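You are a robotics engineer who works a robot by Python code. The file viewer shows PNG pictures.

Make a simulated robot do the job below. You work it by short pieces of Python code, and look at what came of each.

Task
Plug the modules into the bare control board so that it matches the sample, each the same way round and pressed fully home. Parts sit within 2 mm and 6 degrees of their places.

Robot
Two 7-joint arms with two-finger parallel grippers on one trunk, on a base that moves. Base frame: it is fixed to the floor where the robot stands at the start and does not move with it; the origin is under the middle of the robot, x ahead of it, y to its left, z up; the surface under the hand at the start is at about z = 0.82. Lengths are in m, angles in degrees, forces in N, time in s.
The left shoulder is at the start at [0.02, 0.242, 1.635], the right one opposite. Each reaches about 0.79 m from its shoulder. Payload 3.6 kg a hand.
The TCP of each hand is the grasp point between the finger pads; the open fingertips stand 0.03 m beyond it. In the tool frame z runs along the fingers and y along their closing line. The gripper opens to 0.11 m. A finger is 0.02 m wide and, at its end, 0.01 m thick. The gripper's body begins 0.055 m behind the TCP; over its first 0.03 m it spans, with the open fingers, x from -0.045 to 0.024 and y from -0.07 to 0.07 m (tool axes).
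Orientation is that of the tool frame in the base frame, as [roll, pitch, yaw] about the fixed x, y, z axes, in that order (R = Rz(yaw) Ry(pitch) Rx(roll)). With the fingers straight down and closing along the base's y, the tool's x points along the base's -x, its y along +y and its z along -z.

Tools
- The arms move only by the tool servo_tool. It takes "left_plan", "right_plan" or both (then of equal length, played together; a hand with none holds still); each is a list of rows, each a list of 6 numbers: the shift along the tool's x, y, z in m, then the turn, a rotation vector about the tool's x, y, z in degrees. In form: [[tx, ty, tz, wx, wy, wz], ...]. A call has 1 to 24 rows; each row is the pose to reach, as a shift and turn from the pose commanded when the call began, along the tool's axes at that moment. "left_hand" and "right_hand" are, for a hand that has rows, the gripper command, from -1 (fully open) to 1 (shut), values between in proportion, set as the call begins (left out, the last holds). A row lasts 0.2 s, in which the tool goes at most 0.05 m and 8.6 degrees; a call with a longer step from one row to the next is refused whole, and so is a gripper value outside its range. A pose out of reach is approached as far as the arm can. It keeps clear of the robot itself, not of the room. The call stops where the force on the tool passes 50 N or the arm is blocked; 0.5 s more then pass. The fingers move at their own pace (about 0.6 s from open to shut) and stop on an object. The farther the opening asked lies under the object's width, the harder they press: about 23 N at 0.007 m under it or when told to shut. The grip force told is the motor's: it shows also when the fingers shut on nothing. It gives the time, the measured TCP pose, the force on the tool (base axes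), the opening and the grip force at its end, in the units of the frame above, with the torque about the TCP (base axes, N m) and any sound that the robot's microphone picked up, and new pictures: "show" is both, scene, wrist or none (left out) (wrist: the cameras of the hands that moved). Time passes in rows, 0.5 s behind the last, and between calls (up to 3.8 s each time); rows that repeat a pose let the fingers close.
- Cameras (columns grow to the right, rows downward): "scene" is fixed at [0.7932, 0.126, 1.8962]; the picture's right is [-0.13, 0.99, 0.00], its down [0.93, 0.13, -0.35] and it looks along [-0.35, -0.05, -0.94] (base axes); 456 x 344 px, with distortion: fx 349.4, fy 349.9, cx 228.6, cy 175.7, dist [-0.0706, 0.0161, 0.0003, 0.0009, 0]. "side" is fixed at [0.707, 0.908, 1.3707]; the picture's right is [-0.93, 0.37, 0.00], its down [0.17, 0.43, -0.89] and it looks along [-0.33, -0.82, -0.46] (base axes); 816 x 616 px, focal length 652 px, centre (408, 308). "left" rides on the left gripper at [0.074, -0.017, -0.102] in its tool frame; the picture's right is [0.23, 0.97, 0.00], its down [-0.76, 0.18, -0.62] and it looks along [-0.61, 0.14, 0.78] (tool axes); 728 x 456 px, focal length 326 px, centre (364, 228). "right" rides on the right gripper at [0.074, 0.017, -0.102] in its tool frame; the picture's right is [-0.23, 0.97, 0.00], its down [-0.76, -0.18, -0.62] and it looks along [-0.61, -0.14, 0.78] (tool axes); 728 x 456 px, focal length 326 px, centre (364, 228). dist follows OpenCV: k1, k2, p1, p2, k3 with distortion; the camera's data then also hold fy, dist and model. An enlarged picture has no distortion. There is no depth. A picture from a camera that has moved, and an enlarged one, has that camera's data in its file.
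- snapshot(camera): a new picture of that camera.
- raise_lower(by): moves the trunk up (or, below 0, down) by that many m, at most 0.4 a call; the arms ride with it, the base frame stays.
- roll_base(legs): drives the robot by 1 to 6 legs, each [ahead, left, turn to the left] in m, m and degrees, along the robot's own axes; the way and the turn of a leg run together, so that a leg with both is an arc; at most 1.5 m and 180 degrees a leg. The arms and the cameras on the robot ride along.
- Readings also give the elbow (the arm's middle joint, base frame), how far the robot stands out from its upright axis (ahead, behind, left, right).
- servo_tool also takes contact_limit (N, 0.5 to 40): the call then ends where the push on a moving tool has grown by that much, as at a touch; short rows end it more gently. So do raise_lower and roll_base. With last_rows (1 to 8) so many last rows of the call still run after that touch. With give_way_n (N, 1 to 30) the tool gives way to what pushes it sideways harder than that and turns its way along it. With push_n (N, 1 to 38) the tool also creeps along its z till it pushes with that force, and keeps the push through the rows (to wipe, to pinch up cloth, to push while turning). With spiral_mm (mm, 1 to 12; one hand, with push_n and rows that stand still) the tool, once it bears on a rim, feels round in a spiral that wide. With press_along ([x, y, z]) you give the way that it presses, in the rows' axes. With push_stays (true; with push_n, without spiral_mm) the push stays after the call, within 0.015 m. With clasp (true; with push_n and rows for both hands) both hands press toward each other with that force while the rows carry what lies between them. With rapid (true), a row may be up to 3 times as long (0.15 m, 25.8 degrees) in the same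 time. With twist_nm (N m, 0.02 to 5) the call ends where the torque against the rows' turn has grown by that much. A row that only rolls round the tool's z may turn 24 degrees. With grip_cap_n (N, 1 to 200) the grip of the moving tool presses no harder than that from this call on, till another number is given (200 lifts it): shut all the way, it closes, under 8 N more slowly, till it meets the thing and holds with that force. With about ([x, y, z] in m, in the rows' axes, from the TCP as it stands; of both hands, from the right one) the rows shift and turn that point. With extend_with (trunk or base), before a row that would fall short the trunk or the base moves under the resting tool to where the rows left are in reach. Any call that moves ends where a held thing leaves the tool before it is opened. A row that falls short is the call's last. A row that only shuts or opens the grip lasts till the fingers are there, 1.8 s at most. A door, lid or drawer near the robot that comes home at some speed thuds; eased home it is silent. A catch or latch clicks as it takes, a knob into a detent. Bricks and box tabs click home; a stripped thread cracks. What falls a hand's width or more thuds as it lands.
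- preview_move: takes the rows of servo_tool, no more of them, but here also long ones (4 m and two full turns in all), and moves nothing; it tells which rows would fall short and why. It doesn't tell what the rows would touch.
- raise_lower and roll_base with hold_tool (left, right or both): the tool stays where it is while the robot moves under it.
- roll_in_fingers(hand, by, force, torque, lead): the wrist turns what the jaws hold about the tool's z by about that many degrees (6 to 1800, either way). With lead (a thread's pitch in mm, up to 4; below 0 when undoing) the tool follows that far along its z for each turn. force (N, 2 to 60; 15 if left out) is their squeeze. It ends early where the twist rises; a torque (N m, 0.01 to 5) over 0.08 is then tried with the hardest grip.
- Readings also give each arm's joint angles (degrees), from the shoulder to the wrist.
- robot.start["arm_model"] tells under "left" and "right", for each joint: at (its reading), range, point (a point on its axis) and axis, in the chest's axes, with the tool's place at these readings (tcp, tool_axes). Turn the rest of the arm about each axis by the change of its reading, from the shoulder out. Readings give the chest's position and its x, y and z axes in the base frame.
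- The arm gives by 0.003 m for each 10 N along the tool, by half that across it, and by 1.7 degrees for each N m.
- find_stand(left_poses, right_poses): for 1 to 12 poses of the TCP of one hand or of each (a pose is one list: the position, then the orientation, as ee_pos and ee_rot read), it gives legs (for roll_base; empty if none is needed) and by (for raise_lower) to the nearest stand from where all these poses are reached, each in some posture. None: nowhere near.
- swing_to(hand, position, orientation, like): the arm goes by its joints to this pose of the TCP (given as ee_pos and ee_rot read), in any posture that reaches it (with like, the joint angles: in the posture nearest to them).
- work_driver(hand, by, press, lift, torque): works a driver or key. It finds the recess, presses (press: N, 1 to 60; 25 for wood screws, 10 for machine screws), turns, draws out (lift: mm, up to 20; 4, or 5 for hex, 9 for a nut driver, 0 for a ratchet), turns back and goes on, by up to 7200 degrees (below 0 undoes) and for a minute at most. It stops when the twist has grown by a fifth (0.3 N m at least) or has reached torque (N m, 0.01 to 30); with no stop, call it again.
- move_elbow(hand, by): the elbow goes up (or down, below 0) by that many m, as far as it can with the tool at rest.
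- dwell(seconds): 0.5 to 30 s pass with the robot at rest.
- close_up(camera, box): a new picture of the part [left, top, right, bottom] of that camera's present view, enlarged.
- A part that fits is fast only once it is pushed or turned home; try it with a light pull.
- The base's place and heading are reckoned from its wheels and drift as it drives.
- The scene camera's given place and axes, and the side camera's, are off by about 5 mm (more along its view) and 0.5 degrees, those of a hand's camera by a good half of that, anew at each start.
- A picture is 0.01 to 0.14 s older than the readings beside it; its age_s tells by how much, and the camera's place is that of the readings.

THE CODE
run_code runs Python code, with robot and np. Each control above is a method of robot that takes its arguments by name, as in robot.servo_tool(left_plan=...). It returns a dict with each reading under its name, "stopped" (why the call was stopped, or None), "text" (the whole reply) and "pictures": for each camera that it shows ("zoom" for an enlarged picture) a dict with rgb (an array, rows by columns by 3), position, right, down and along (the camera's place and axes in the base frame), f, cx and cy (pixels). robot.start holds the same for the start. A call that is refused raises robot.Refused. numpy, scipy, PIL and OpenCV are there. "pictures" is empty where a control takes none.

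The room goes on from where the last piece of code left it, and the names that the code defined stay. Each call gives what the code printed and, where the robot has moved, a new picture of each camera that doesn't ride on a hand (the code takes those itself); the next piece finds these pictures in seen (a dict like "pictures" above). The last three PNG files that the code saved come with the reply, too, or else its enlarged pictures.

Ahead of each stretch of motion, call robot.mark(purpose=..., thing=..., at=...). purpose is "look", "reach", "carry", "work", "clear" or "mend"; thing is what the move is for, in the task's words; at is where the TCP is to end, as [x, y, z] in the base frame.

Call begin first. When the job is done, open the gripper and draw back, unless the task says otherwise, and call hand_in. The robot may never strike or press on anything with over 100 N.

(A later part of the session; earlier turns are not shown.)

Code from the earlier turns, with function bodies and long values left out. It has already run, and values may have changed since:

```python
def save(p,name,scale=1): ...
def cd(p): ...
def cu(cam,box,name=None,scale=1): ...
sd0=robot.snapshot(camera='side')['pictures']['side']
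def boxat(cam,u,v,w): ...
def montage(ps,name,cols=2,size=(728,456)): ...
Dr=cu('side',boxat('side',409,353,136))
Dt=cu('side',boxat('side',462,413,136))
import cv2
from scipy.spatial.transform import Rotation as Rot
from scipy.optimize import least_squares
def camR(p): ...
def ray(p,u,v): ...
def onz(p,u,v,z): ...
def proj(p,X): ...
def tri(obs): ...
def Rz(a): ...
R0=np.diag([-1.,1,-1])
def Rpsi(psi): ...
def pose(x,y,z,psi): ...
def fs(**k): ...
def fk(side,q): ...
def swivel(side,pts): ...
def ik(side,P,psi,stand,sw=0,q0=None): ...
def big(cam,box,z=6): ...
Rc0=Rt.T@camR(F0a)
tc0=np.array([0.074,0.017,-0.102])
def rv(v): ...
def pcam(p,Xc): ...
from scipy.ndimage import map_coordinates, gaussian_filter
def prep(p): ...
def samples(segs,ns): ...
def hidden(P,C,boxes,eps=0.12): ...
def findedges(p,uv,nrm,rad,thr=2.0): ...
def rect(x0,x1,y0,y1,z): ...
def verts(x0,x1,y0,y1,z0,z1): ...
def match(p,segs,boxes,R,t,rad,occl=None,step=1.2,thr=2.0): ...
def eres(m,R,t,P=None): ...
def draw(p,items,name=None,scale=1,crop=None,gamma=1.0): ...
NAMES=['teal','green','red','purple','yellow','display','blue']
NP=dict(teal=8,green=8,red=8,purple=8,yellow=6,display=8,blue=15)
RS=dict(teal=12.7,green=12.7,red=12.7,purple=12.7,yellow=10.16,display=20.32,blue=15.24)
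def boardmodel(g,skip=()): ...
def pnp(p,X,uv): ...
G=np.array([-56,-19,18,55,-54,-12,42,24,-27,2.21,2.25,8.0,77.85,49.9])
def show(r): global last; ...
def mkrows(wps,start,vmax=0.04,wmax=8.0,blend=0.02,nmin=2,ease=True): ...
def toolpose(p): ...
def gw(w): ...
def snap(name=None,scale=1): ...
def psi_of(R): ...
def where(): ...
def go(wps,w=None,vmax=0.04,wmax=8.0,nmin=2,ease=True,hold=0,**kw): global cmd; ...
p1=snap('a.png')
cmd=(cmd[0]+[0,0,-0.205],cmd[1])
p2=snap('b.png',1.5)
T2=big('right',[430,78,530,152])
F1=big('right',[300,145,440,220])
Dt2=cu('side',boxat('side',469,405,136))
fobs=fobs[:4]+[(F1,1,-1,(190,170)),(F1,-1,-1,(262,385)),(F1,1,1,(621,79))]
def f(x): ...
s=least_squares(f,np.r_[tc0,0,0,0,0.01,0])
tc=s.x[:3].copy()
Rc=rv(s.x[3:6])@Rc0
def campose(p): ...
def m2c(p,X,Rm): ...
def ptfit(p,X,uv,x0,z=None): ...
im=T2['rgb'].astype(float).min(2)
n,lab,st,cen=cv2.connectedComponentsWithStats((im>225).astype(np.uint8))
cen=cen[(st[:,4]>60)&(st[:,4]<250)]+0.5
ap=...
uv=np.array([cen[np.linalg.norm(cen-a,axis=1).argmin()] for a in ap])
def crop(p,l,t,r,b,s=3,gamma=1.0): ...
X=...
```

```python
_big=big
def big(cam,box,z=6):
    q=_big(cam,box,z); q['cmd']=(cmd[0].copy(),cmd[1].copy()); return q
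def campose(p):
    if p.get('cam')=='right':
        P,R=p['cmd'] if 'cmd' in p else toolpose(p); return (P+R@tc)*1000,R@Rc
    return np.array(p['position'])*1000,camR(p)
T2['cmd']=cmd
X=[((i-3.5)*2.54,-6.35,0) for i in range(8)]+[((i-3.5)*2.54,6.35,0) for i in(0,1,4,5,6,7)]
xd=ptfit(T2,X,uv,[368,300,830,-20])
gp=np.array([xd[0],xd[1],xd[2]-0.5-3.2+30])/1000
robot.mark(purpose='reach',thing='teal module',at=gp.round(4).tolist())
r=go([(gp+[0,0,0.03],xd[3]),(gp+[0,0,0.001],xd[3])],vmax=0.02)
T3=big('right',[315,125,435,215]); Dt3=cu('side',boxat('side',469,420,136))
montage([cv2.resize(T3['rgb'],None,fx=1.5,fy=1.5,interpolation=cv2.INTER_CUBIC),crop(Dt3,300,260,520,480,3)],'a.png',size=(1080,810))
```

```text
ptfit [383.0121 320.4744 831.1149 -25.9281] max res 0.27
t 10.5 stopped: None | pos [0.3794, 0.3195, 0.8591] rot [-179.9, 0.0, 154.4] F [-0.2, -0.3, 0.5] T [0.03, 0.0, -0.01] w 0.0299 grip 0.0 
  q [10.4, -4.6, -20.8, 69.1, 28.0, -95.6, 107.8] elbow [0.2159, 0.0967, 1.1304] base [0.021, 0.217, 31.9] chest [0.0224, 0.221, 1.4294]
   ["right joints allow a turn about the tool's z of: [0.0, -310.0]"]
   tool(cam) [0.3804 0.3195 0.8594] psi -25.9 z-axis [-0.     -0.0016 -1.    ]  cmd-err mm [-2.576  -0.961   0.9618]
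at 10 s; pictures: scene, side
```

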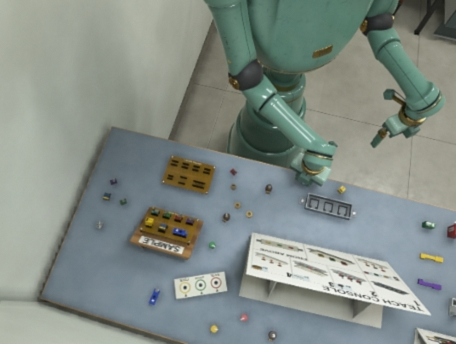

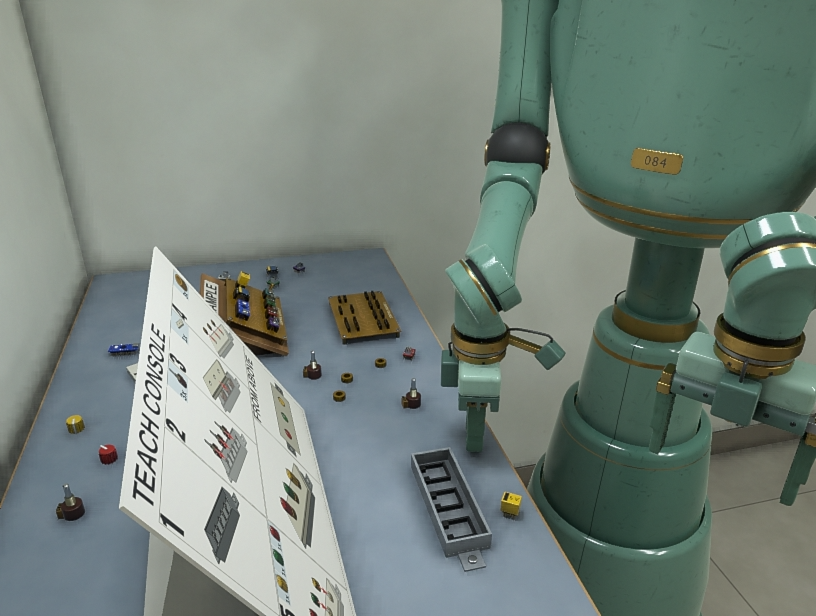

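```python
montage([cv2.resize(T3['rgb'],None,fx=1.3,fy=1.3,interpolation=cv2.INTER_CUBIC),crop(Dt3,330,380,560,610,3)],'a.png',size=(936,702))
```

```text
at 10 s; pictures: a.png
```

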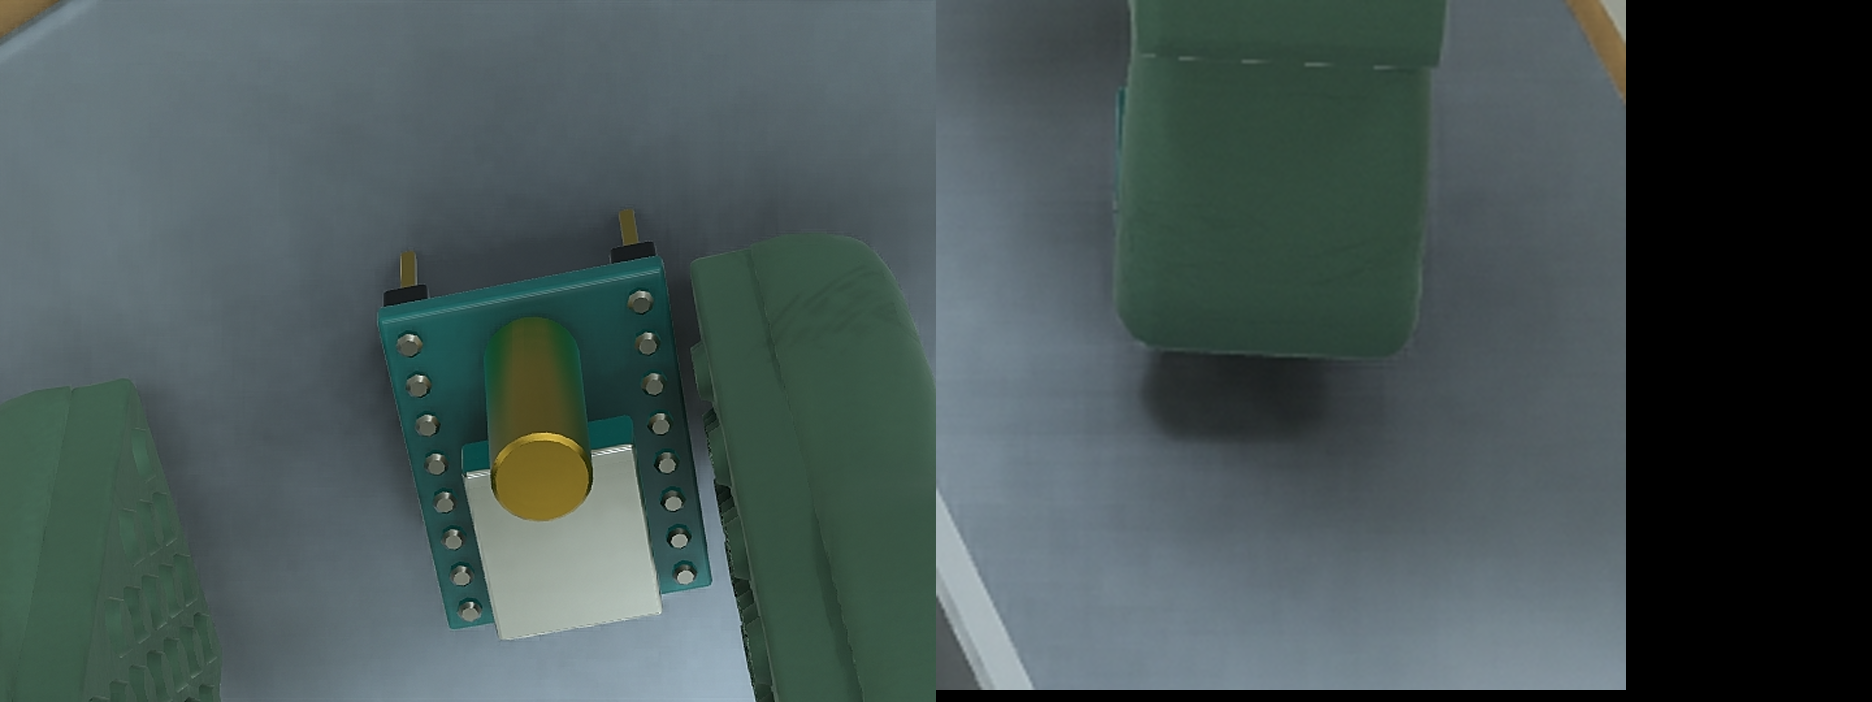

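```python
ap=np.array([(409,346),(418,387),(427,427),(436,466),(445,504),(453,541),(462,577),(470,612),(641,303),(647,345),(654,386),(660,426),(667,465),(673,503),(679,540),(685,576)])/1.3
XD=[((i-3.5)*2.54,s*6.35,0) for s in(-1,1) for i in range(8)]
x3=ptfit(T3,XD,ap,xd); print(cmd[0]*1000, cmd[1].T@(x3[:3]-cmd[0]*1000))
print('side',onz(Dt,1184-816,334,0.8286),onz(Dt,1277-816,326,0.8286),onz(Dt2,359,1095-622,0.8286),onz(Dt2,456,1094-622,0.8286))
def onzc(p,u,v,z):
    C,R=campose(p); d=R@np.array([(u-p['cx'])/p['f'],(v-p['cy'])/p['f'],1]); return C+d*(z-C[2])/d[2]
p3=snap('a.png',1.5)
for p in(p1,p2,p3): p['cam']='right'
print('screw',onzc(p1,445.5,102,824),onzc(p2,756/1.5,295/1.5,824)); print('teal',onzc(p1,374,62,830.6),onzc(p2,713/1.5,171/1.5,830.6))
print(onzc(T2,385/1.4,312/1.4,830.6),(430+385/1.4/6,78+312/1.4/6),(713/1.5,171/1.5))
```

```text
ptfit [385.3073 326.3375 831.3052 -27.2086] max res 0.76
[383.0121 320.4744 858.4149] [ 0.4994  6.2765 27.1096]
side [0.38   0.2675 0.8286] [0.3592 0.2727 0.8286] [0.3874 0.2997 0.8286] [0.3676 0.3073 0.8286]
screw [447.6875 320.7834 824.    ] [447.6785 321.4918 824.    ]
teal [370.2856 265.3441 830.6   ] [381.2166 318.0577 830.6   ]
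[382.3925 320.408  830.6   ] (475.8333333333333, 115.14285714285714) (475.3333333333333, 114.0)
at 10 s; pictures: a.png
```

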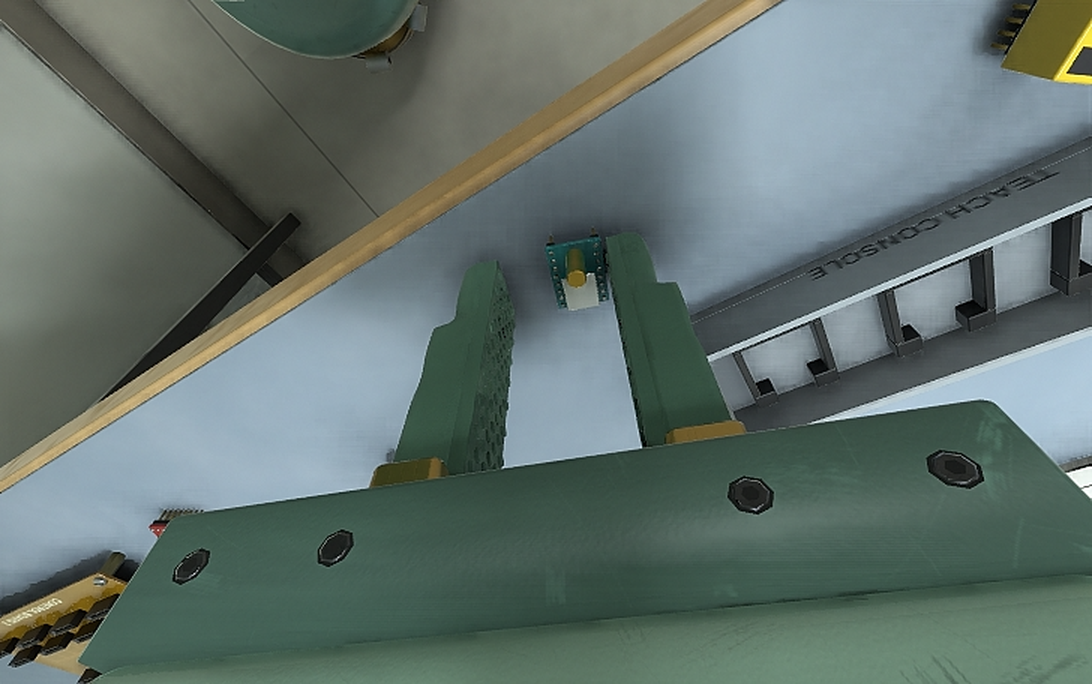

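```python
gp=np.array([x3[0],x3[1],x3[2]-0.5-3.2+30])/1000
robot.mark(purpose='reach',thing='teal module',at=gp.round(4).tolist())
r=go([(gp,x3[3])],vmax=0.02,ease=False,nmin=1)
T4=big('right',[315,125,435,215])
r=show(robot.servo_tool(right_plan=[[0]*6],right_hand=1.0))
T5=big('right',[315,125,435,215])
montage([cv2.resize(p['rgb'],None,fx=1.3,fy=1.3,interpolation=cv2.INTER_CUBIC) for p in(T4,T5)],'a.png',size=(936,702))
```

```text
t 11.1 stopped: None | pos [0.3816, 0.3248, 0.8554] rot [-179.8, -0.1, 152.6] F [0.0, 0.0, 1.1] T [-0.01, 0.0, 0.0] w 0.0299 grip 0.1 
  q [11.5, -5.4, -20.5, 67.3, 27.4, -94.9, 109.0] elbow [0.2184, 0.1031, 1.1337] base [0.021, 0.217, 31.9] chest [0.0226, 0.2211, 1.4294]
   ["right joints allow a turn about the tool's z of: [0.0, -310.0]"]
   tool(cam) [0.3827 0.3242 0.857 ] psi -27.48 z-axis [-0.001  -0.0028 -1.    ]  cmd-err mm [-2.6045 -2.152  -0.6253]
t 11.6 stopped: None | pos [0.3828, 0.3249, 0.8566] rot [-179.9, -0.1, 153.1] F [0.5, 0.0, 0.2] T [0.03, 0.01, 0.01] w 0.0148 grip 23.2 
  q [11.7, -5.3, -20.6, 67.0, 27.5, -94.7, 108.6] elbow [0.2194, 0.1054, 1.1279] base [0.021, 0.217, 31.9] chest [0.0224, 0.2209, 1.4294]
   ["right joints allow a turn about the tool's z of: [0.0, -310.0]"]
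at 12 s; pictures: scene, side, a.png
```

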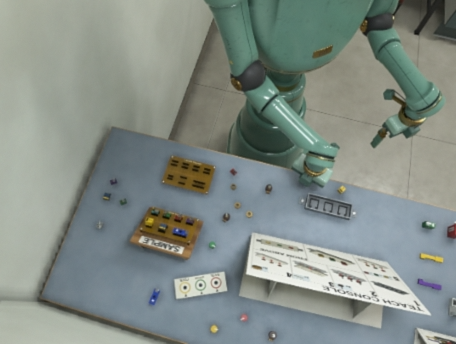

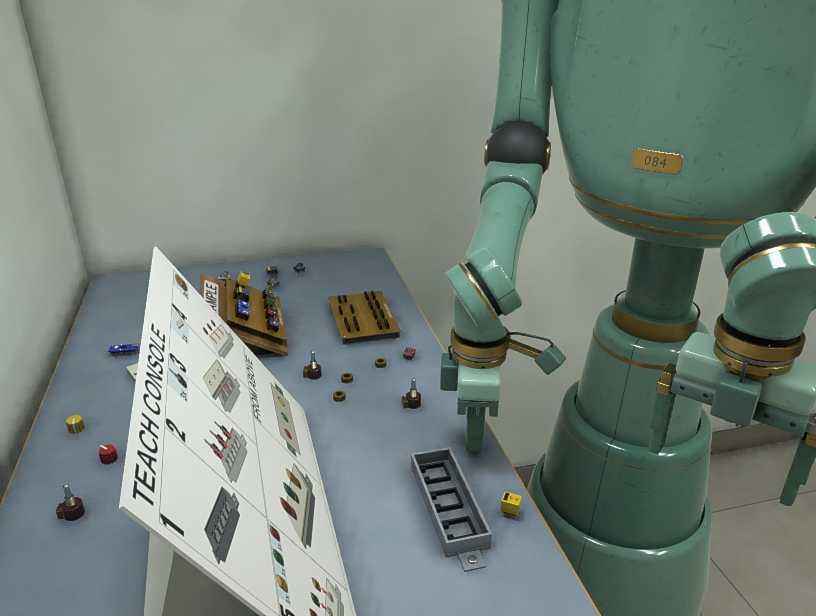

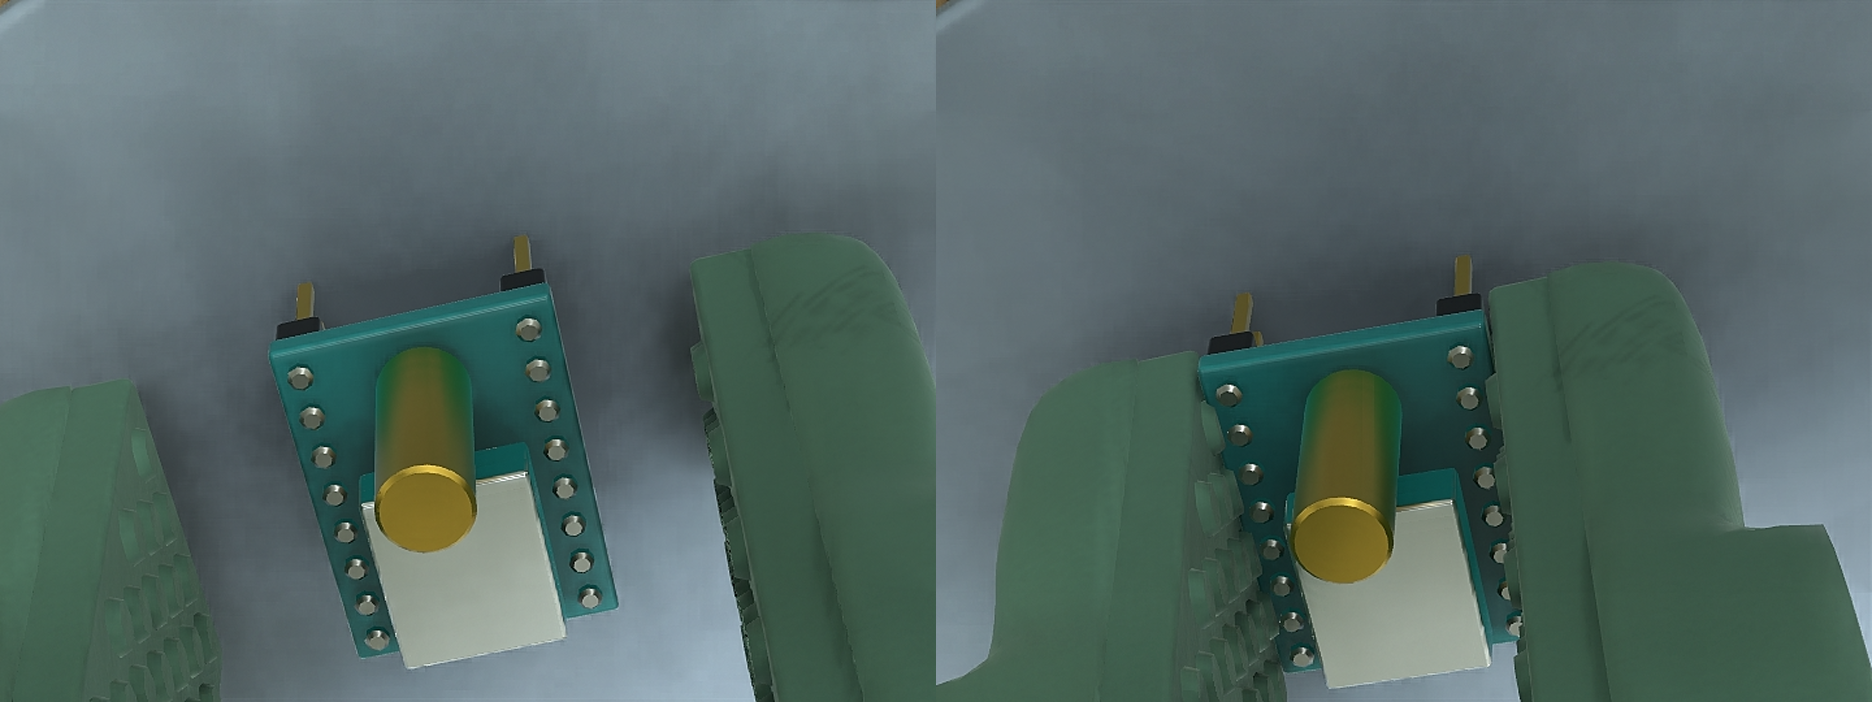

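```python
def circ(x,y,z,r,n=8):
    a=np.linspace(0,2*np.pi,n+1); r=r/((1+np.cos(np.pi/n))/2*0.5+0.5*np.cos(np.pi/n)); P=[(x+r*np.cos(t),y+r*np.sin(t),z) for t in a]; return list(zip(P[:-1],P[1:]))
def box(x0,x1,y0,y1,z0,z1,segs,boxes,top=True,bot=True,vert=True):
    if top: segs+=rect(x0,x1,y0,y1,z1)
    if bot: segs+=rect(x0,x1,y0,y1,z0)
    if vert: segs+=verts(x0,x1,y0,y1,z0,z1)
    boxes.append(((x0,y0,z0),(x1,y1,z1)))
DIM={}
com=dict(L=10.5,W=7.8,t=1.6,zs=3.8,zp=10.5,sw=1.25,se=1.2,pw=0.42,hd=0.5,rt=0.45,rb=0.72)
DIM['teal']=dict(com,ax=-6.5,ah=13,ar=2.6,c0=-2.5,c1=9.5,cw=4.5,ch=3.0)
def modmodel(n,d):
    segs=[];boxes=[]; N=NP[n]; hl=(N-1)*1.27
    if n!='yellow': box(-d['L'],d['L'],-d['W'],d['W'],-d['t'],0,segs,boxes,vert=False)
    for s in(-1,1):
        y=s*RS[n]/2
        box(-hl-d['se'],hl+d['se'],y-d['sw'],y+d['sw'],-d['zs'],-d['t'],segs,boxes,top=False)
        for i in range(N):
            x=i*2.54-hl
            if n!='yellow': segs+=circ(x,y,d['hd'],d['rt'],6)
            box(x-d['pw'],x+d['pw'],y-d['pw'],y+d['pw'],-d['zp'],-d['zs'],segs,boxes,top=False,bot=i in(0,N-1),vert=i in(0,N-1))
    if n=='teal':
        segs+=circ(d['ax'],0,d['ah'],d['ar'],12); boxes.append(((d['ax']-2.4,-2.8,0),(d['ax']+2.4,2.8,d['ah']-0.2)))
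        box(d['c0'],d['c1'],-d['cw'],d['cw'],0,d['ch'],segs,boxes,bot=False,vert=False)
    if n in EXTRA: EXTRA[n](d,segs,boxes)
    return segs,boxes
EXTRA={}
def fing(p):
    if p.get('cam')!='right': return None
    h=p['w']*500
    def oc(Xc):
        return hidden(Xc@Rc.T+tc*1000,tc*1000,[((-10.4,h-0.7,-60),(10.4,h+12,30.3)),((-10.4,-h-12,-60),(10.4,-h+0.7,30.3)),((-11.5,h,-60),(11.5,h+18,5)),((-11.5,-h-18,-60),(11.5,-h,5)),((-50,-75,-120),(26,75,-52))],eps=0)
    return oc
def fitjoint(n,views,poses,free,rads=(5,3,2,1.5),tiltsig=0.004,verbose=True):
    """poses: (R,t) model->camera; tilt tied to the start pose's by tiltsig"""
    d=dict(DIM[n]); up=[R[:,2].copy() for R,t in poses]; k=len(views)
    ts=tiltsig if np.ndim(tiltsig) else [tiltsig]*k
    for rad in rads:
        sg,bx=modmodel(n,d); ms=[match(p,sg,bx,R,t,rad,fing(p),step=0.5) for p,(R,t) in zip(views,poses)]; d0=np.array([d[a] for a in free])
        def f(x):
            P=samples(modmodel(n,dict(d,**dict(zip(free,d0+x[6*k:]))))[0],ms[0]['ns'])[0] if free else None; r=[]
            for i,m in enumerate(ms):
                R=poses[i][0]@rv(x[6*i:6*i+3]); r.append(eres(m,R,poses[i][1]+x[6*i+3:6*i+6],P[m['ok']] if free else None)); r.append(np.tile((R.T@up[i])[:2]/ts[i]*0.3,20))
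            return np.concatenate(r+[x[6*k:]*0.5])
        s=least_squares(f,np.zeros(6*k+len(free)),loss='soft_l1',f_scale=0.5,x_scale='jac',max_nfev=25); x=s.x
        poses=[(poses[i][0]@rv(x[6*i:6*i+3]),poses[i][1]+x[6*i+3:6*i+6]) for i in range(k)]; d.update(zip(free,d0+x[6*k:]))
    if verbose: print('fit',n,len(s.fun),'med',np.median(np.abs(s.fun)).round(2),{a:round(float(d[a]),2) for a in free})
    return poses,d
def intool(R,t,label=''):
    Rm=R0@Rc@R; tm=tc*1000+Rc@t; print(label,'in tool xyz',tm.round(2),'rpy',Rot.from_matrix(Rm).as_euler('xyz',degrees=True).round(2)); return Rc@R,tm
def pnp6(p,X,uv,R,t):
    s=least_squares(lambda x:(pcam(p,np.array(X)@(R@rv(x[:3])).T+t+x[3:])-np.array(uv)).ravel(),np.zeros(6)); return R@rv(s.x[:3]),t+s.x[3:]
XC=[(-8.89,-6.35,0.5),(8.89,-6.35,0.5),(-8.89,6.35,0.5),(8.89,6.35,0.5)]
x4=ptfit(T4,XC,np.array([(300,379),(377,641),(529,331),(590,598)])/1.3,x3)
x5=ptfit(T5,XC,(np.array([(1228,396),(1302,659),(1460,358),(1518,627)])-[936,0])/1.3,x3)
ps=[m2c(T2,xd[:3]-[0,0,.5],Rz(xd[3])),m2c(T3,x3[:3]-[0,0,.5],Rz(x3[3])),m2c(T4,x4[:3],Rz(x4[3]))]
def trim(obs):
    A=np.zeros((3,3));b=np.zeros(3)
    for p,(R,t),u in obs:
        o=-R.T@t; d=R.T@np.array([(u[0]-p['cx'])/p['f'],(u[1]-p['cy'])/p['f'],1]); d/=np.linalg.norm(d); M=np.eye(3)-np.outer(d,d);A+=M;b+=M@o
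    return np.linalg.solve(A,b)
an=trim([(T2,ps[0],(465/1.4,284/1.4)),(T3,ps[1],(542/1.3,479/1.3))]); c1=trim([(T2,ps[0],(304/1.4,477/1.4)),(T3,ps[1],(500/1.3,639/1.3))]); c0=trim([(T2,ps[0],(333/1.4,308/1.4)),(T3,ps[1],(464/1.3,477/1.3))])
print(an,c0,c1,trim([(T2,ps[0],(468/1.4,129/1.4)),(T3,ps[1],(626/1.3,213/1.3))]))
DIM['teal'].update(ax=an[0],ah=an[2],c0=c0[0],c1=c1[0],cw=-c1[1],ch=c1[2])
ps,d=fitjoint('teal',[T2,T3,T4],ps,['L','W','zs','zp','sw','se','pw','hd','rt','ax','ah','ar','c0','c1','cw','ch']); DIM['teal']=d
for q in ps: intool(*q)
q5=pnp6(T5,XC+[(d['ax'],0,d['ah'])],(np.array([(1228,396),(1302,659),(1460,358),(1518,627),(1342,541)])-[936,0])/1.3,*m2c(T5,x5[:3],Rz(x5[3])))
(q5,),_=fitjoint('teal',[T5],[q5],[],tiltsig=1); intool(*q5)
sg,bx=modmodel('teal',d); montage([draw(p,[(sg,bx,*q,(255,0,0))],None,1.3) for p,q in zip([T2,T3,T4,T5],ps+[q5])],'a.png',size=(936,702))
```

```text
ptfit [385.0563 326.9338 830.7392 -26.7485] max res 0.47
ptfit [385.0914 326.2732 832.4212 -28.1578] max res 2.47
[-6.5811 -0.0671 12.5611] [-1.936  -4.7435  3.2074] [ 9.2191 -4.6748  3.2103] [ -8.8209   6.3885 -10.6473]
fit teal 2319 med 0.25 {'L': 10.38, 'W': 7.81, 'zs': 3.99, 'zp': 9.86, 'sw': 1.24, 'se': 1.17, 'pw': 0.42, 'hd': 0.87, 'rt': 0.45, 'ax': -6.5, 'ah': 12.6, 'ar': 2.6, 'c0': -2.26, 'c1': 9.19, 'cw': 4.73, 'ch': 3.74}
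 in tool xyz [-0.74 59.45 81.95] rpy [  0.08  -0.24 -11.93]
 in tool xyz [ 0.46  6.29 27.89] rpy [ 0.29 -0.09 -1.14]
 in tool xyz [ 0.49  0.44 27.  ] rpy [ 0.33 -0.13  0.51]
fit teal 438 med 0.26 {}
 in tool xyz [ 0.53 -0.02 24.77] rpy [ 3.8   0.89 -0.43]
at 12 s; pictures: a.png
```

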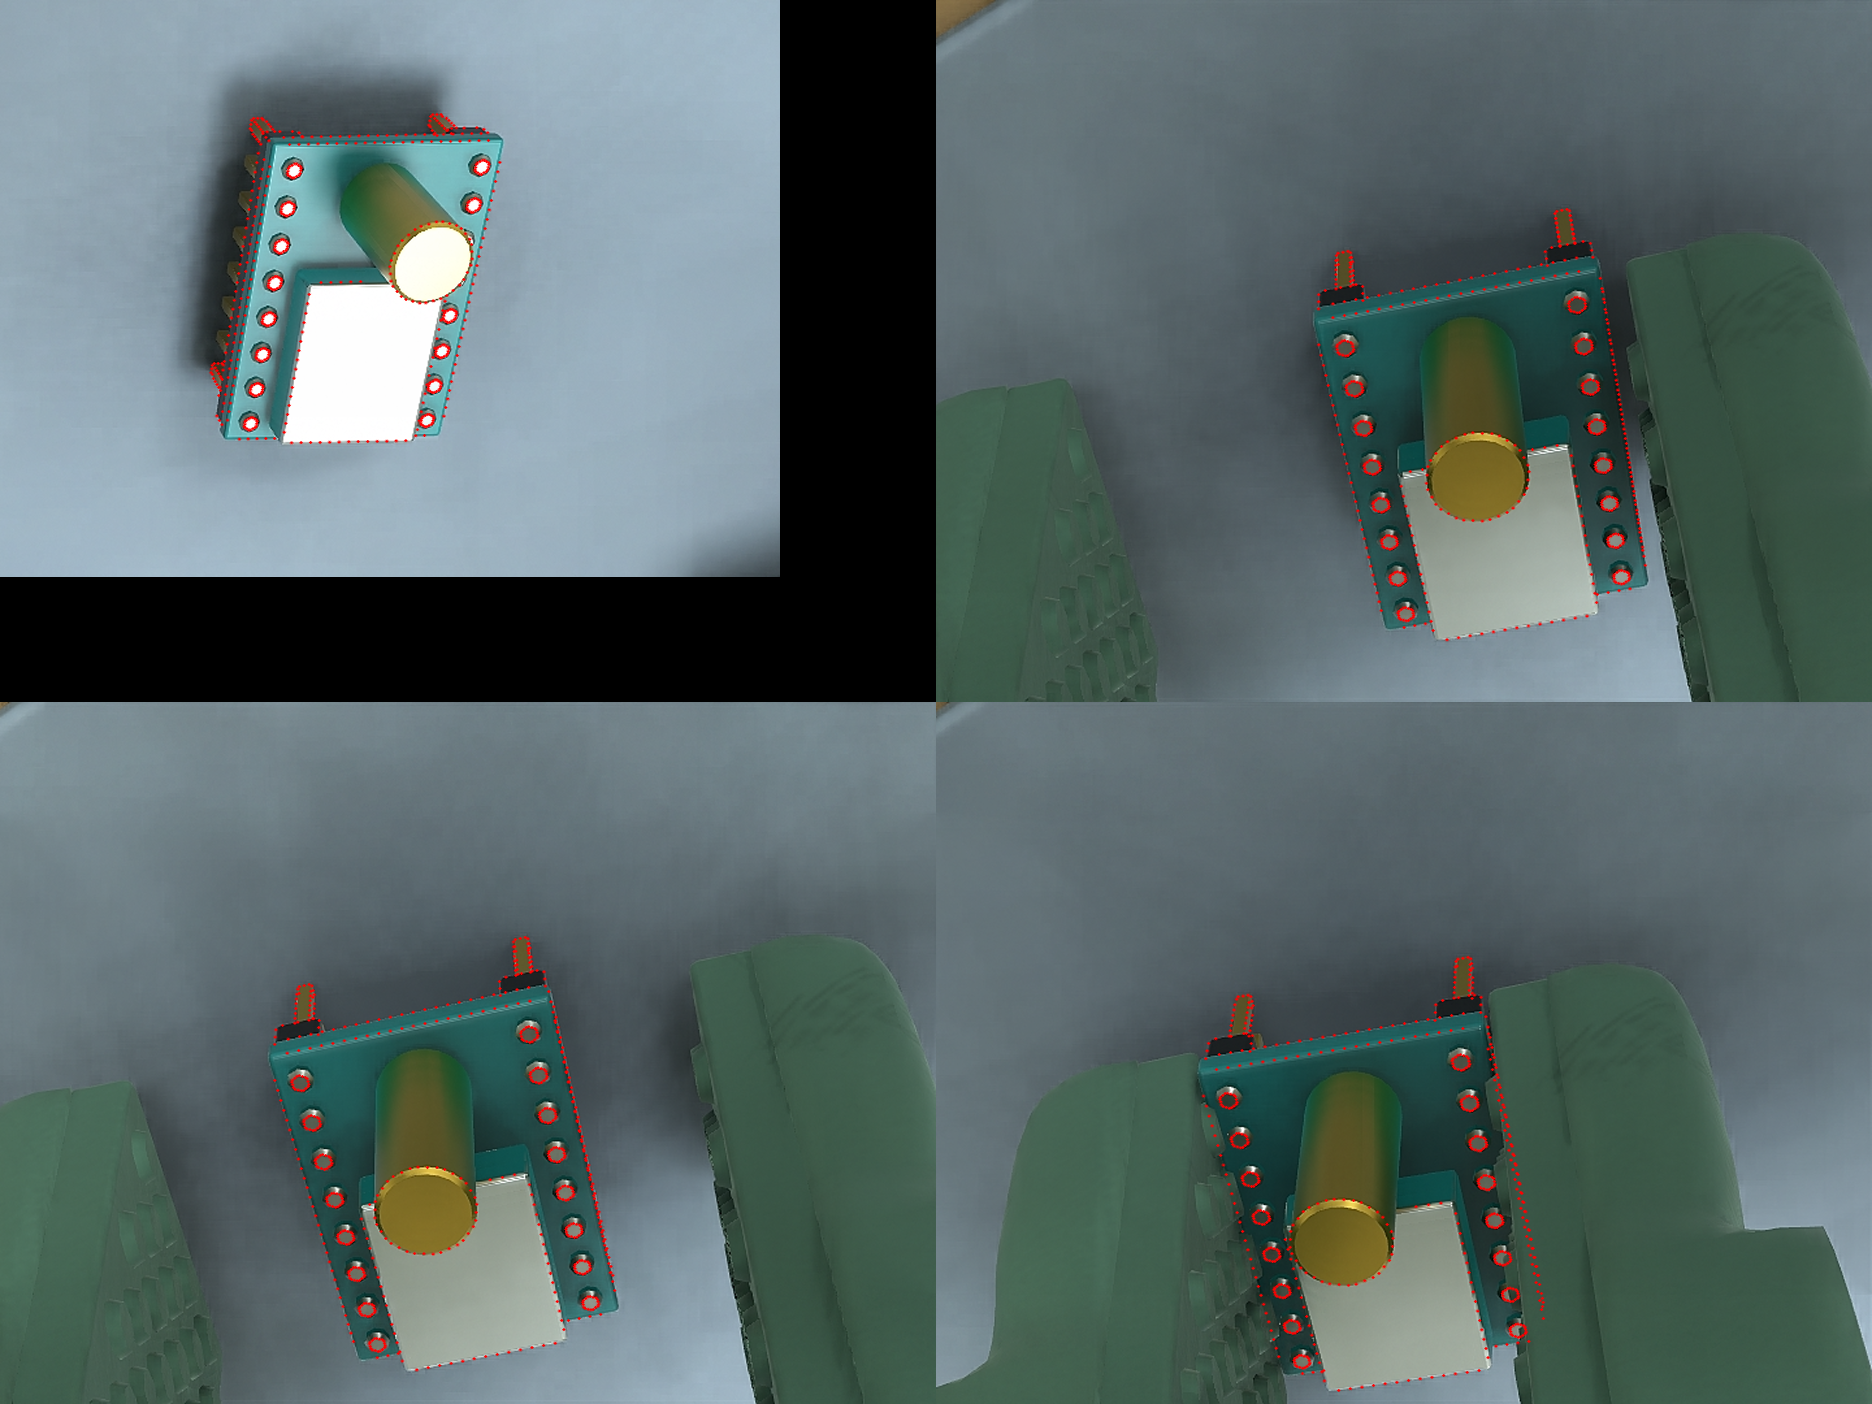

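```python
HB=[315,125,435,215]
def refit(n,q,tiltsig=1,rads=(14,9,5,3,2,1.5),box=None):
    p=big('right',box or HB); (q,),_=fitjoint(n,[p],[q],[],rads=rads,tiltsig=tiltsig); intool(*q,n); return p,q
def ov(n,p,q,s=1.3,gamma=1.0): return draw(p,[(*modmodel(n,DIM[n]),*q,(255,0,0))],None,s,gamma=gamma)
robot.mark(purpose='mend',thing='teal module',at=cmd[0].round(4).tolist())
r=show(robot.servo_tool(right_plan=[[0]*6],right_hand=gw(0.0205)))
T6,q6=refit('teal',ps[2],0.004)
montage([ov('teal',T6,q6)],'a.png',cols=1,size=(936,702))
```

```text
t 12.2 stopped: None | pos [0.3824, 0.3244, 0.8568] rot [-179.9, -0.1, 153.1] F [0.8, -0.6, 0.3] T [0.03, -0.04, 0.0] w 0.0208 grip 0.1 
  q [11.5, -5.3, -20.6, 67.2, 27.4, -94.8, 108.6] elbow [0.2171, 0.0991, 1.1281] base [0.021, 0.217, 31.9] chest [0.0224, 0.2209, 1.4294]
   ["right joints allow a turn about the tool's z of: [0.0, -310.0]"]
fit teal 361 med 0.26 {}
teal in tool xyz [ 0.51  0.39 26.62] rpy [ 0.24 -0.17 -0.75]
at 12 s; pictures: scene, side, a.png
```

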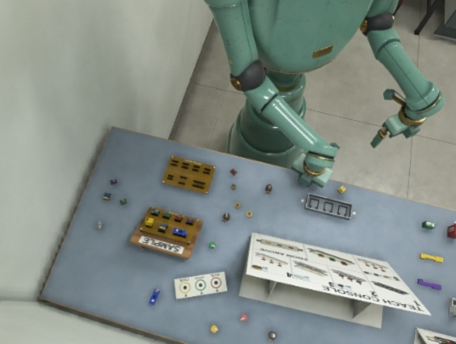

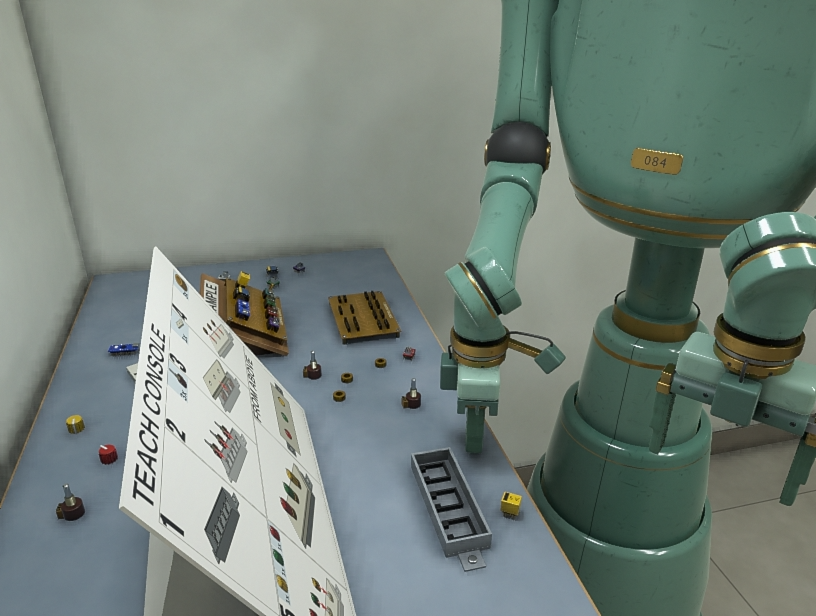

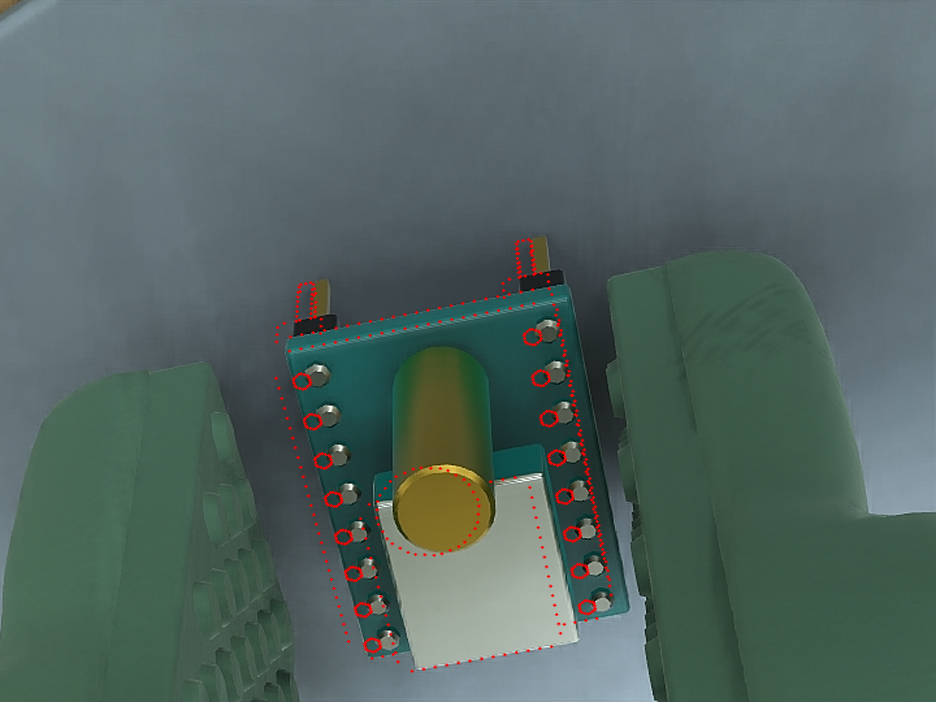

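```python
from scipy.signal import fftconvolve
def orimaps(p,ds):
    key='om%d'%ds
    if key not in p:
        g=prep(p); g=np.stack([cv2.resize(c,None,fx=1/ds,fy=1/ds,interpolation=cv2.INTER_AREA) for c in g]); gy,gx=np.gradient(g,axis=(1,2)); om=[]
        mag=np.sqrt((gx**2+gy**2).mean(0))+1e-6
        for a in np.arange(12)*np.pi/12:
            v=np.sqrt(((gx*np.cos(a)+gy*np.sin(a))**2).mean(0)); om.append(gaussian_filter(np.minimum(mag,8)/8*((v/mag)**4-0.3),0.6))
        p[key]=np.pad(np.array(om,np.float32),((0,0),(1,1),(1,1)))
    return p[key]
def coarse(p,segs,boxes,q,rng=50,yaws=(0,),dzs=(0,),rolls=(0,),pitches=(0,),ds=2,step=0.8,nmax=500):
    om=orimaps(p,ds); ns=[int(np.clip(np.linalg.norm(np.subtract(b,a))/step,1,30)) for a,b in segs]; P,D,I=samples(segs,ns); R,t=q
    vis=~hidden(P,-R.T@t,boxes); oc=fing(p)
    if oc: vis&=~oc(P@R.T+t)
    u=pcam(p,P@R.T+t); H,W=p['rgb'].shape[:2]; vis&=(u[:,0]>0)&(u[:,0]<W)&(u[:,1]>0)&(u[:,1]<H)
    P=P[vis];D=D[vis]
    if len(P)>nmax: j=np.linspace(0,len(P)-1,nmax).astype(int);P=P[j];D=D[j]
    k=int(rng/ds); sh=np.arange(-k,k+1); best=(-9,)
    for yw in yaws:
      for ro in rolls:
       for pi in pitches:
        R2=R@Rot.from_euler('xyz',[ro,pi,yw],degrees=True).as_matrix()
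        for dz in dzs:
            c=P.mean(0); tcn=R@c+t; t2=tcn*(1+dz/np.linalg.norm(tcn))-R2@c; Xc=P@R2.T+t2; uv=pcam(p,Xc); d=pcam(p,Xc+0.1*D@R2.T)-uv
            o=np.round((np.arctan2(d[:,1],d[:,0])+np.pi/2)/(np.pi/12)).astype(int)%12; ij=np.floor(uv/ds).astype(int)+1
            S=om[o[:,None,None],np.clip(ij[:,1,None,None]+sh[None,:,None],0,om.shape[1]-1),np.clip(ij[:,0,None,None]+sh[None,None,:],0,om.shape[2]-1)].mean(0)
            a,b=np.unravel_index(S.argmax(),S.shape)
            if S[a,b]>best[0]: best=(S[a,b],R2,t2+np.array([sh[b],sh[a],0])*ds*Xc[:,2].mean()/p['f'],yw,ro,pi,dz,sh[b]*ds,sh[a]*ds)
    print('  coarse',round(float(best[0]),2),[float(b) for b in best[3:]]); return best[1],best[2]
def fitmod(n,p,q,tiltsig=1,rng=40,wide=False):
    sg,bx=modmodel(n,DIM[n])
    if wide: q=coarse(p,sg,bx,q,rng=110,yaws=np.arange(-12,13,4),dzs=(0,),ds=3)
    q=coarse(p,sg,bx,q,rng=rng if not wide else 12,yaws=(-2,0,2),dzs=(-3,0,3),rolls=(-4,0,4) if tiltsig>0.1 else (0,))
    (q,),_=fitjoint(n,[p],[q],[],rads=(4,3,2,1.5),tiltsig=tiltsig); intool(*q,n); return q
def refit(n,q,tiltsig=1,box=None,**k):
    p=big('right',box or HB); return p,fitmod(n,p,q,tiltsig,**k)
def inbase(p,q):
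    C,R=campose(p); Rm=R@q[0]; return C+R@q[1],float(np.degrees(np.arctan2(Rm[1,0],Rm[0,0]))),Rm
q6=fitmod('teal',T6,ps[2],0.004)
X,yw,_=inbase(T6,q6); gp=(X+[0,0,27.0])/1000; print(gp-cmd[0])
assert np.abs(gp-cmd[0]).max()<0.003
r=go([(gp,yw)],ease=False,nmin=1,hold=1)
T7,q7=refit('teal',q6,0.004)
montage([ov('teal',T6,q6),ov('teal',T7,q7)],'a.png',size=(936,702))
```

```text
coarse 0.37 [-2.0, 0.0, 0.0, 0.0, 12.0, 0.0]
fit teal 745 med 0.25 {}
teal in tool xyz [ 0.49  1.26 26.64] rpy [ 0.35 -0.21 -0.67]
[0.0001 0.0013 0.0004]
t 12.9 stopped: None | pos [0.3832, 0.3252, 0.8569] rot [-179.7, -0.2, 152.1] F [-0.5, -0.4, -0.6] T [-0.02, 0.0, 0.03] w 0.0208 grip 0.1 
  q [11.7, -5.5, -20.3, 66.9, 27.2, -94.8, 109.3] elbow [0.2171, 0.1037, 1.1323] base [0.021, 0.217, 31.9] chest [0.0225, 0.221, 1.4294]
   ["right joints allow a turn about the tool's z of: [0.0, -310.0]"]
   tool(cam) [0.3832 0.325  0.8569] psi -27.99 z-axis [-0.0027 -0.0033 -1.    ]  cmd-err mm [-2.2571 -2.6605 -1.0555]
  coarse 0.39 [2.0, 0.0, 0.0, 0.0, -16.0, 0.0]
fit teal 791 med 0.25 {}
teal in tool xyz [ 0.75  0.2  26.7 ] rpy [ 0.43 -0.19  0.37]
at 13 s; pictures: scene, side, a.png
```

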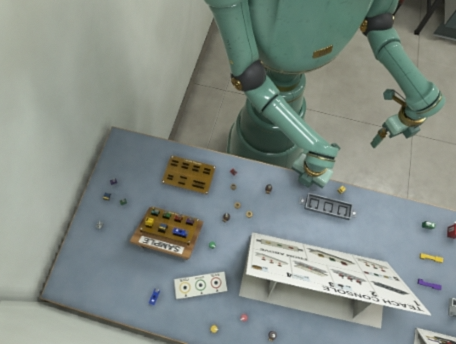

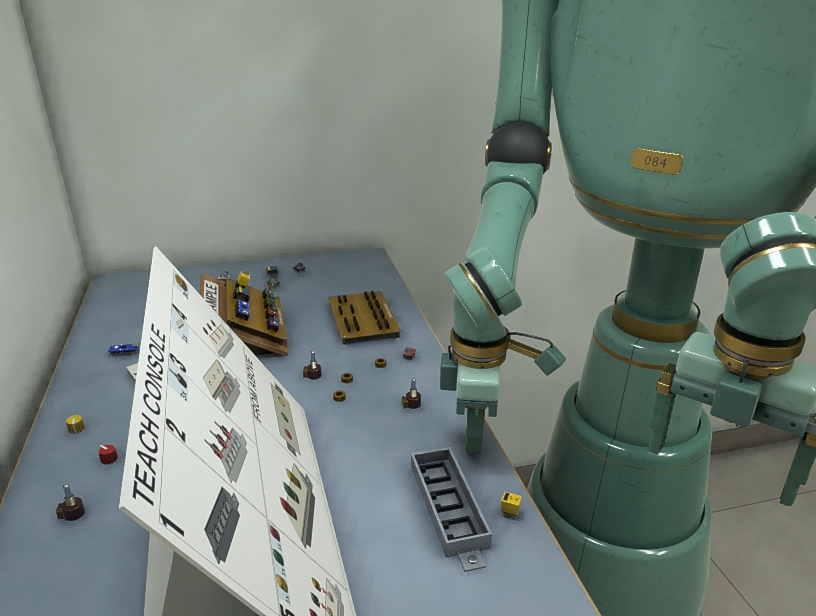

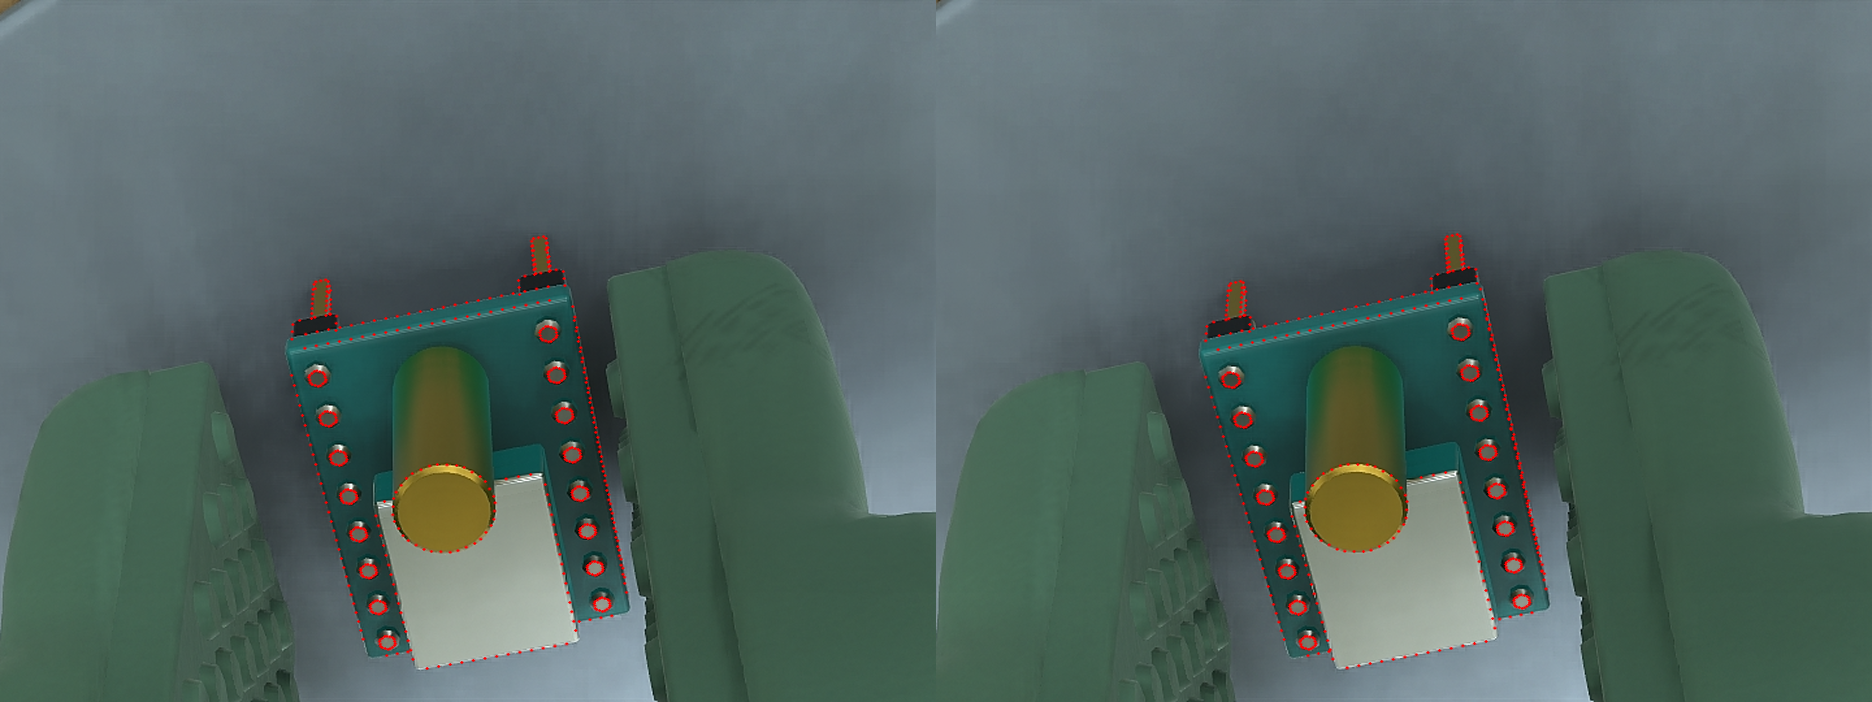

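```python
r=show(robot.servo_tool(right_plan=[[0]*6],right_hand=1.0,grip_cap_n=6))
T8,q8=refit('teal',q7)
montage([ov('teal',T8,q8)],'a.png',cols=1,size=(936,702))
```

```text
t 13.7 stopped: None | pos [0.3828, 0.3252, 0.8567] rot [-179.7, -0.2, 152.1] F [-0.1, 0.1, -0.2] T [-0.03, 0.02, -0.01] w 0.0153 grip 6.3 
  q [11.6, -5.5, -20.3, 66.9, 27.1, -94.7, 109.4] elbow [0.2171, 0.1037, 1.1323] base [0.021, 0.217, 31.9] chest [0.0224, 0.2209, 1.4294]
   ["right joints allow a turn about the tool's z of: [0.0, -310.0]"]
  coarse 0.39 [0.0, 0.0, 0.0, 0.0, -2.0, 4.0]
fit teal 527 med 0.25 {}
teal in tool xyz [ 0.86  0.02 26.09] rpy [ 1.03 -0.04  0.1 ]
at 14 s; pictures: scene, side, a.png
```

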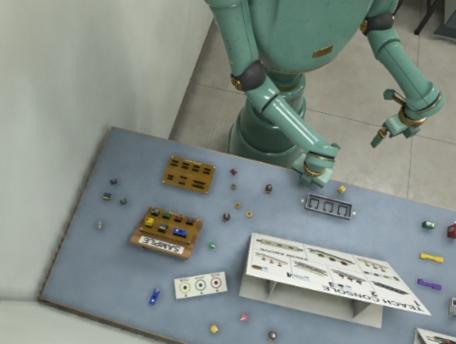

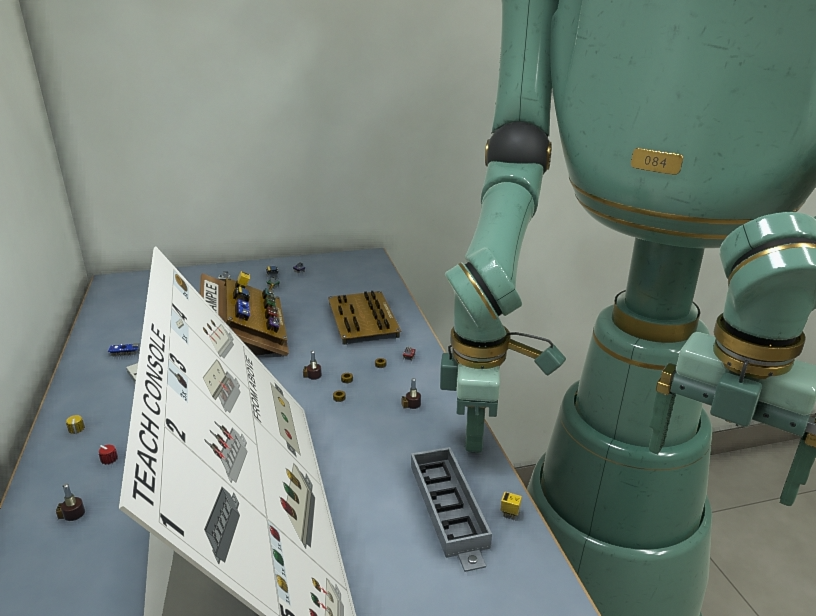

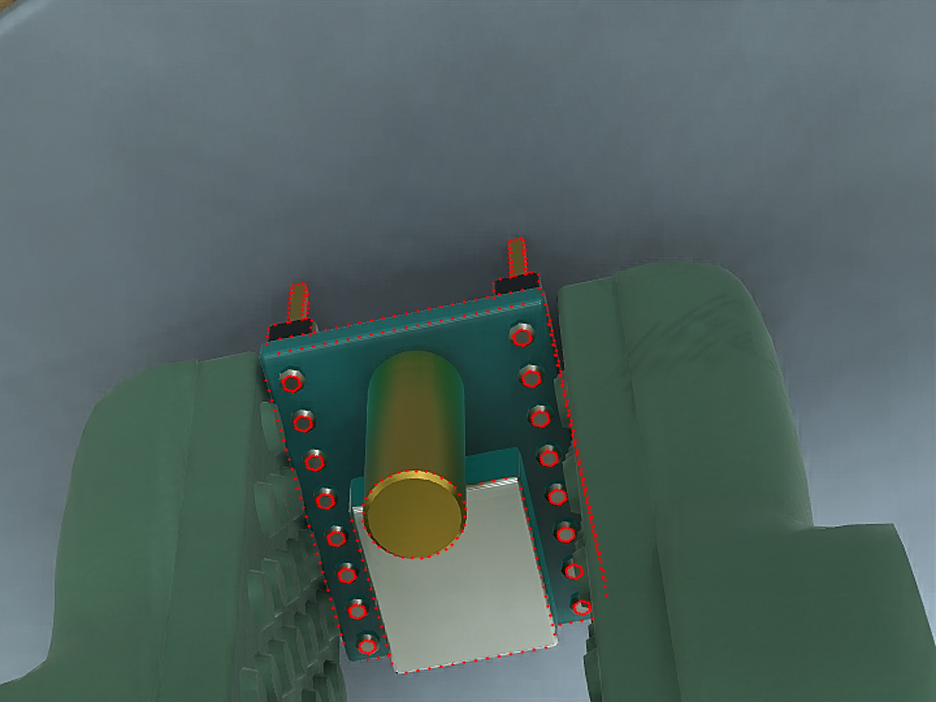

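```python
xb=ptfit(p1,[(-78,50,-8),(78,50,-8),(78,-50,-8),(-78,-50,-8)],[(111,189),(208,151),(249,212),(161,241)],[410,-53,841,82.8],z=841)
BP=np.array([xb[0]+2.3,xb[1]+2.3,841.5]); BY=xb[3]
def sock(n): i=NAMES.index(n); return np.array([G[i],G[7] if i<4 else G[8],0.])
def sockw(n): return BP+Rz(BY)@sock(n)
S=sockw('teal')/1000; hov=S+[0,0,0.0365+0.007]; print(S,hov)
robot.mark(purpose='carry',thing='teal module',at=(S+[0,0,0.030]).round(4).tolist())
P0=cmd[0]; ps0=psi_of(cmd[1])
r=go([(P0+[0,0,0.03],ps0),(P0+[0,-0.04,0.063],ps0+14),((S[0],S[1]+0.04,0.915),BY-10),(hov,BY)],hold=1,grip_cap_n=200,right_hand=1.0)
snap('a.png',1.5)
```

```text
ptfit [406.4794 -50.7704 841.      82.7862] max res 1.22
[ 0.3779 -0.101   0.8415] [ 0.3779 -0.101   0.885 ]
t 17.8 stopped: None | pos [0.3756, -0.1041, 0.8833] rot [-180.0, 0.0, -97.0] F [-0.1, 0.0, -0.9] T [0.01, 0.0, 0.03] w 0.0147 grip 20.5 
  q [-39.2, 57.4, -9.5, 99.4, 60.1, -56.5, -18.7] elbow [0.2282, -0.2393, 1.286] base [0.021, 0.217, 31.9] chest [0.022, 0.2205, 1.4319]
   ["right joints allow a turn about the tool's z of: [240.0, -170.0]"]
   tool(cam) [ 0.3752 -0.1038  0.8853] psi 82.87 z-axis [ 0.0009  0.0018 -1.    ]  cmd-err mm [-2.6939 -2.7902  0.3482]
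at 18 s; pictures: scene, side, a.png
```

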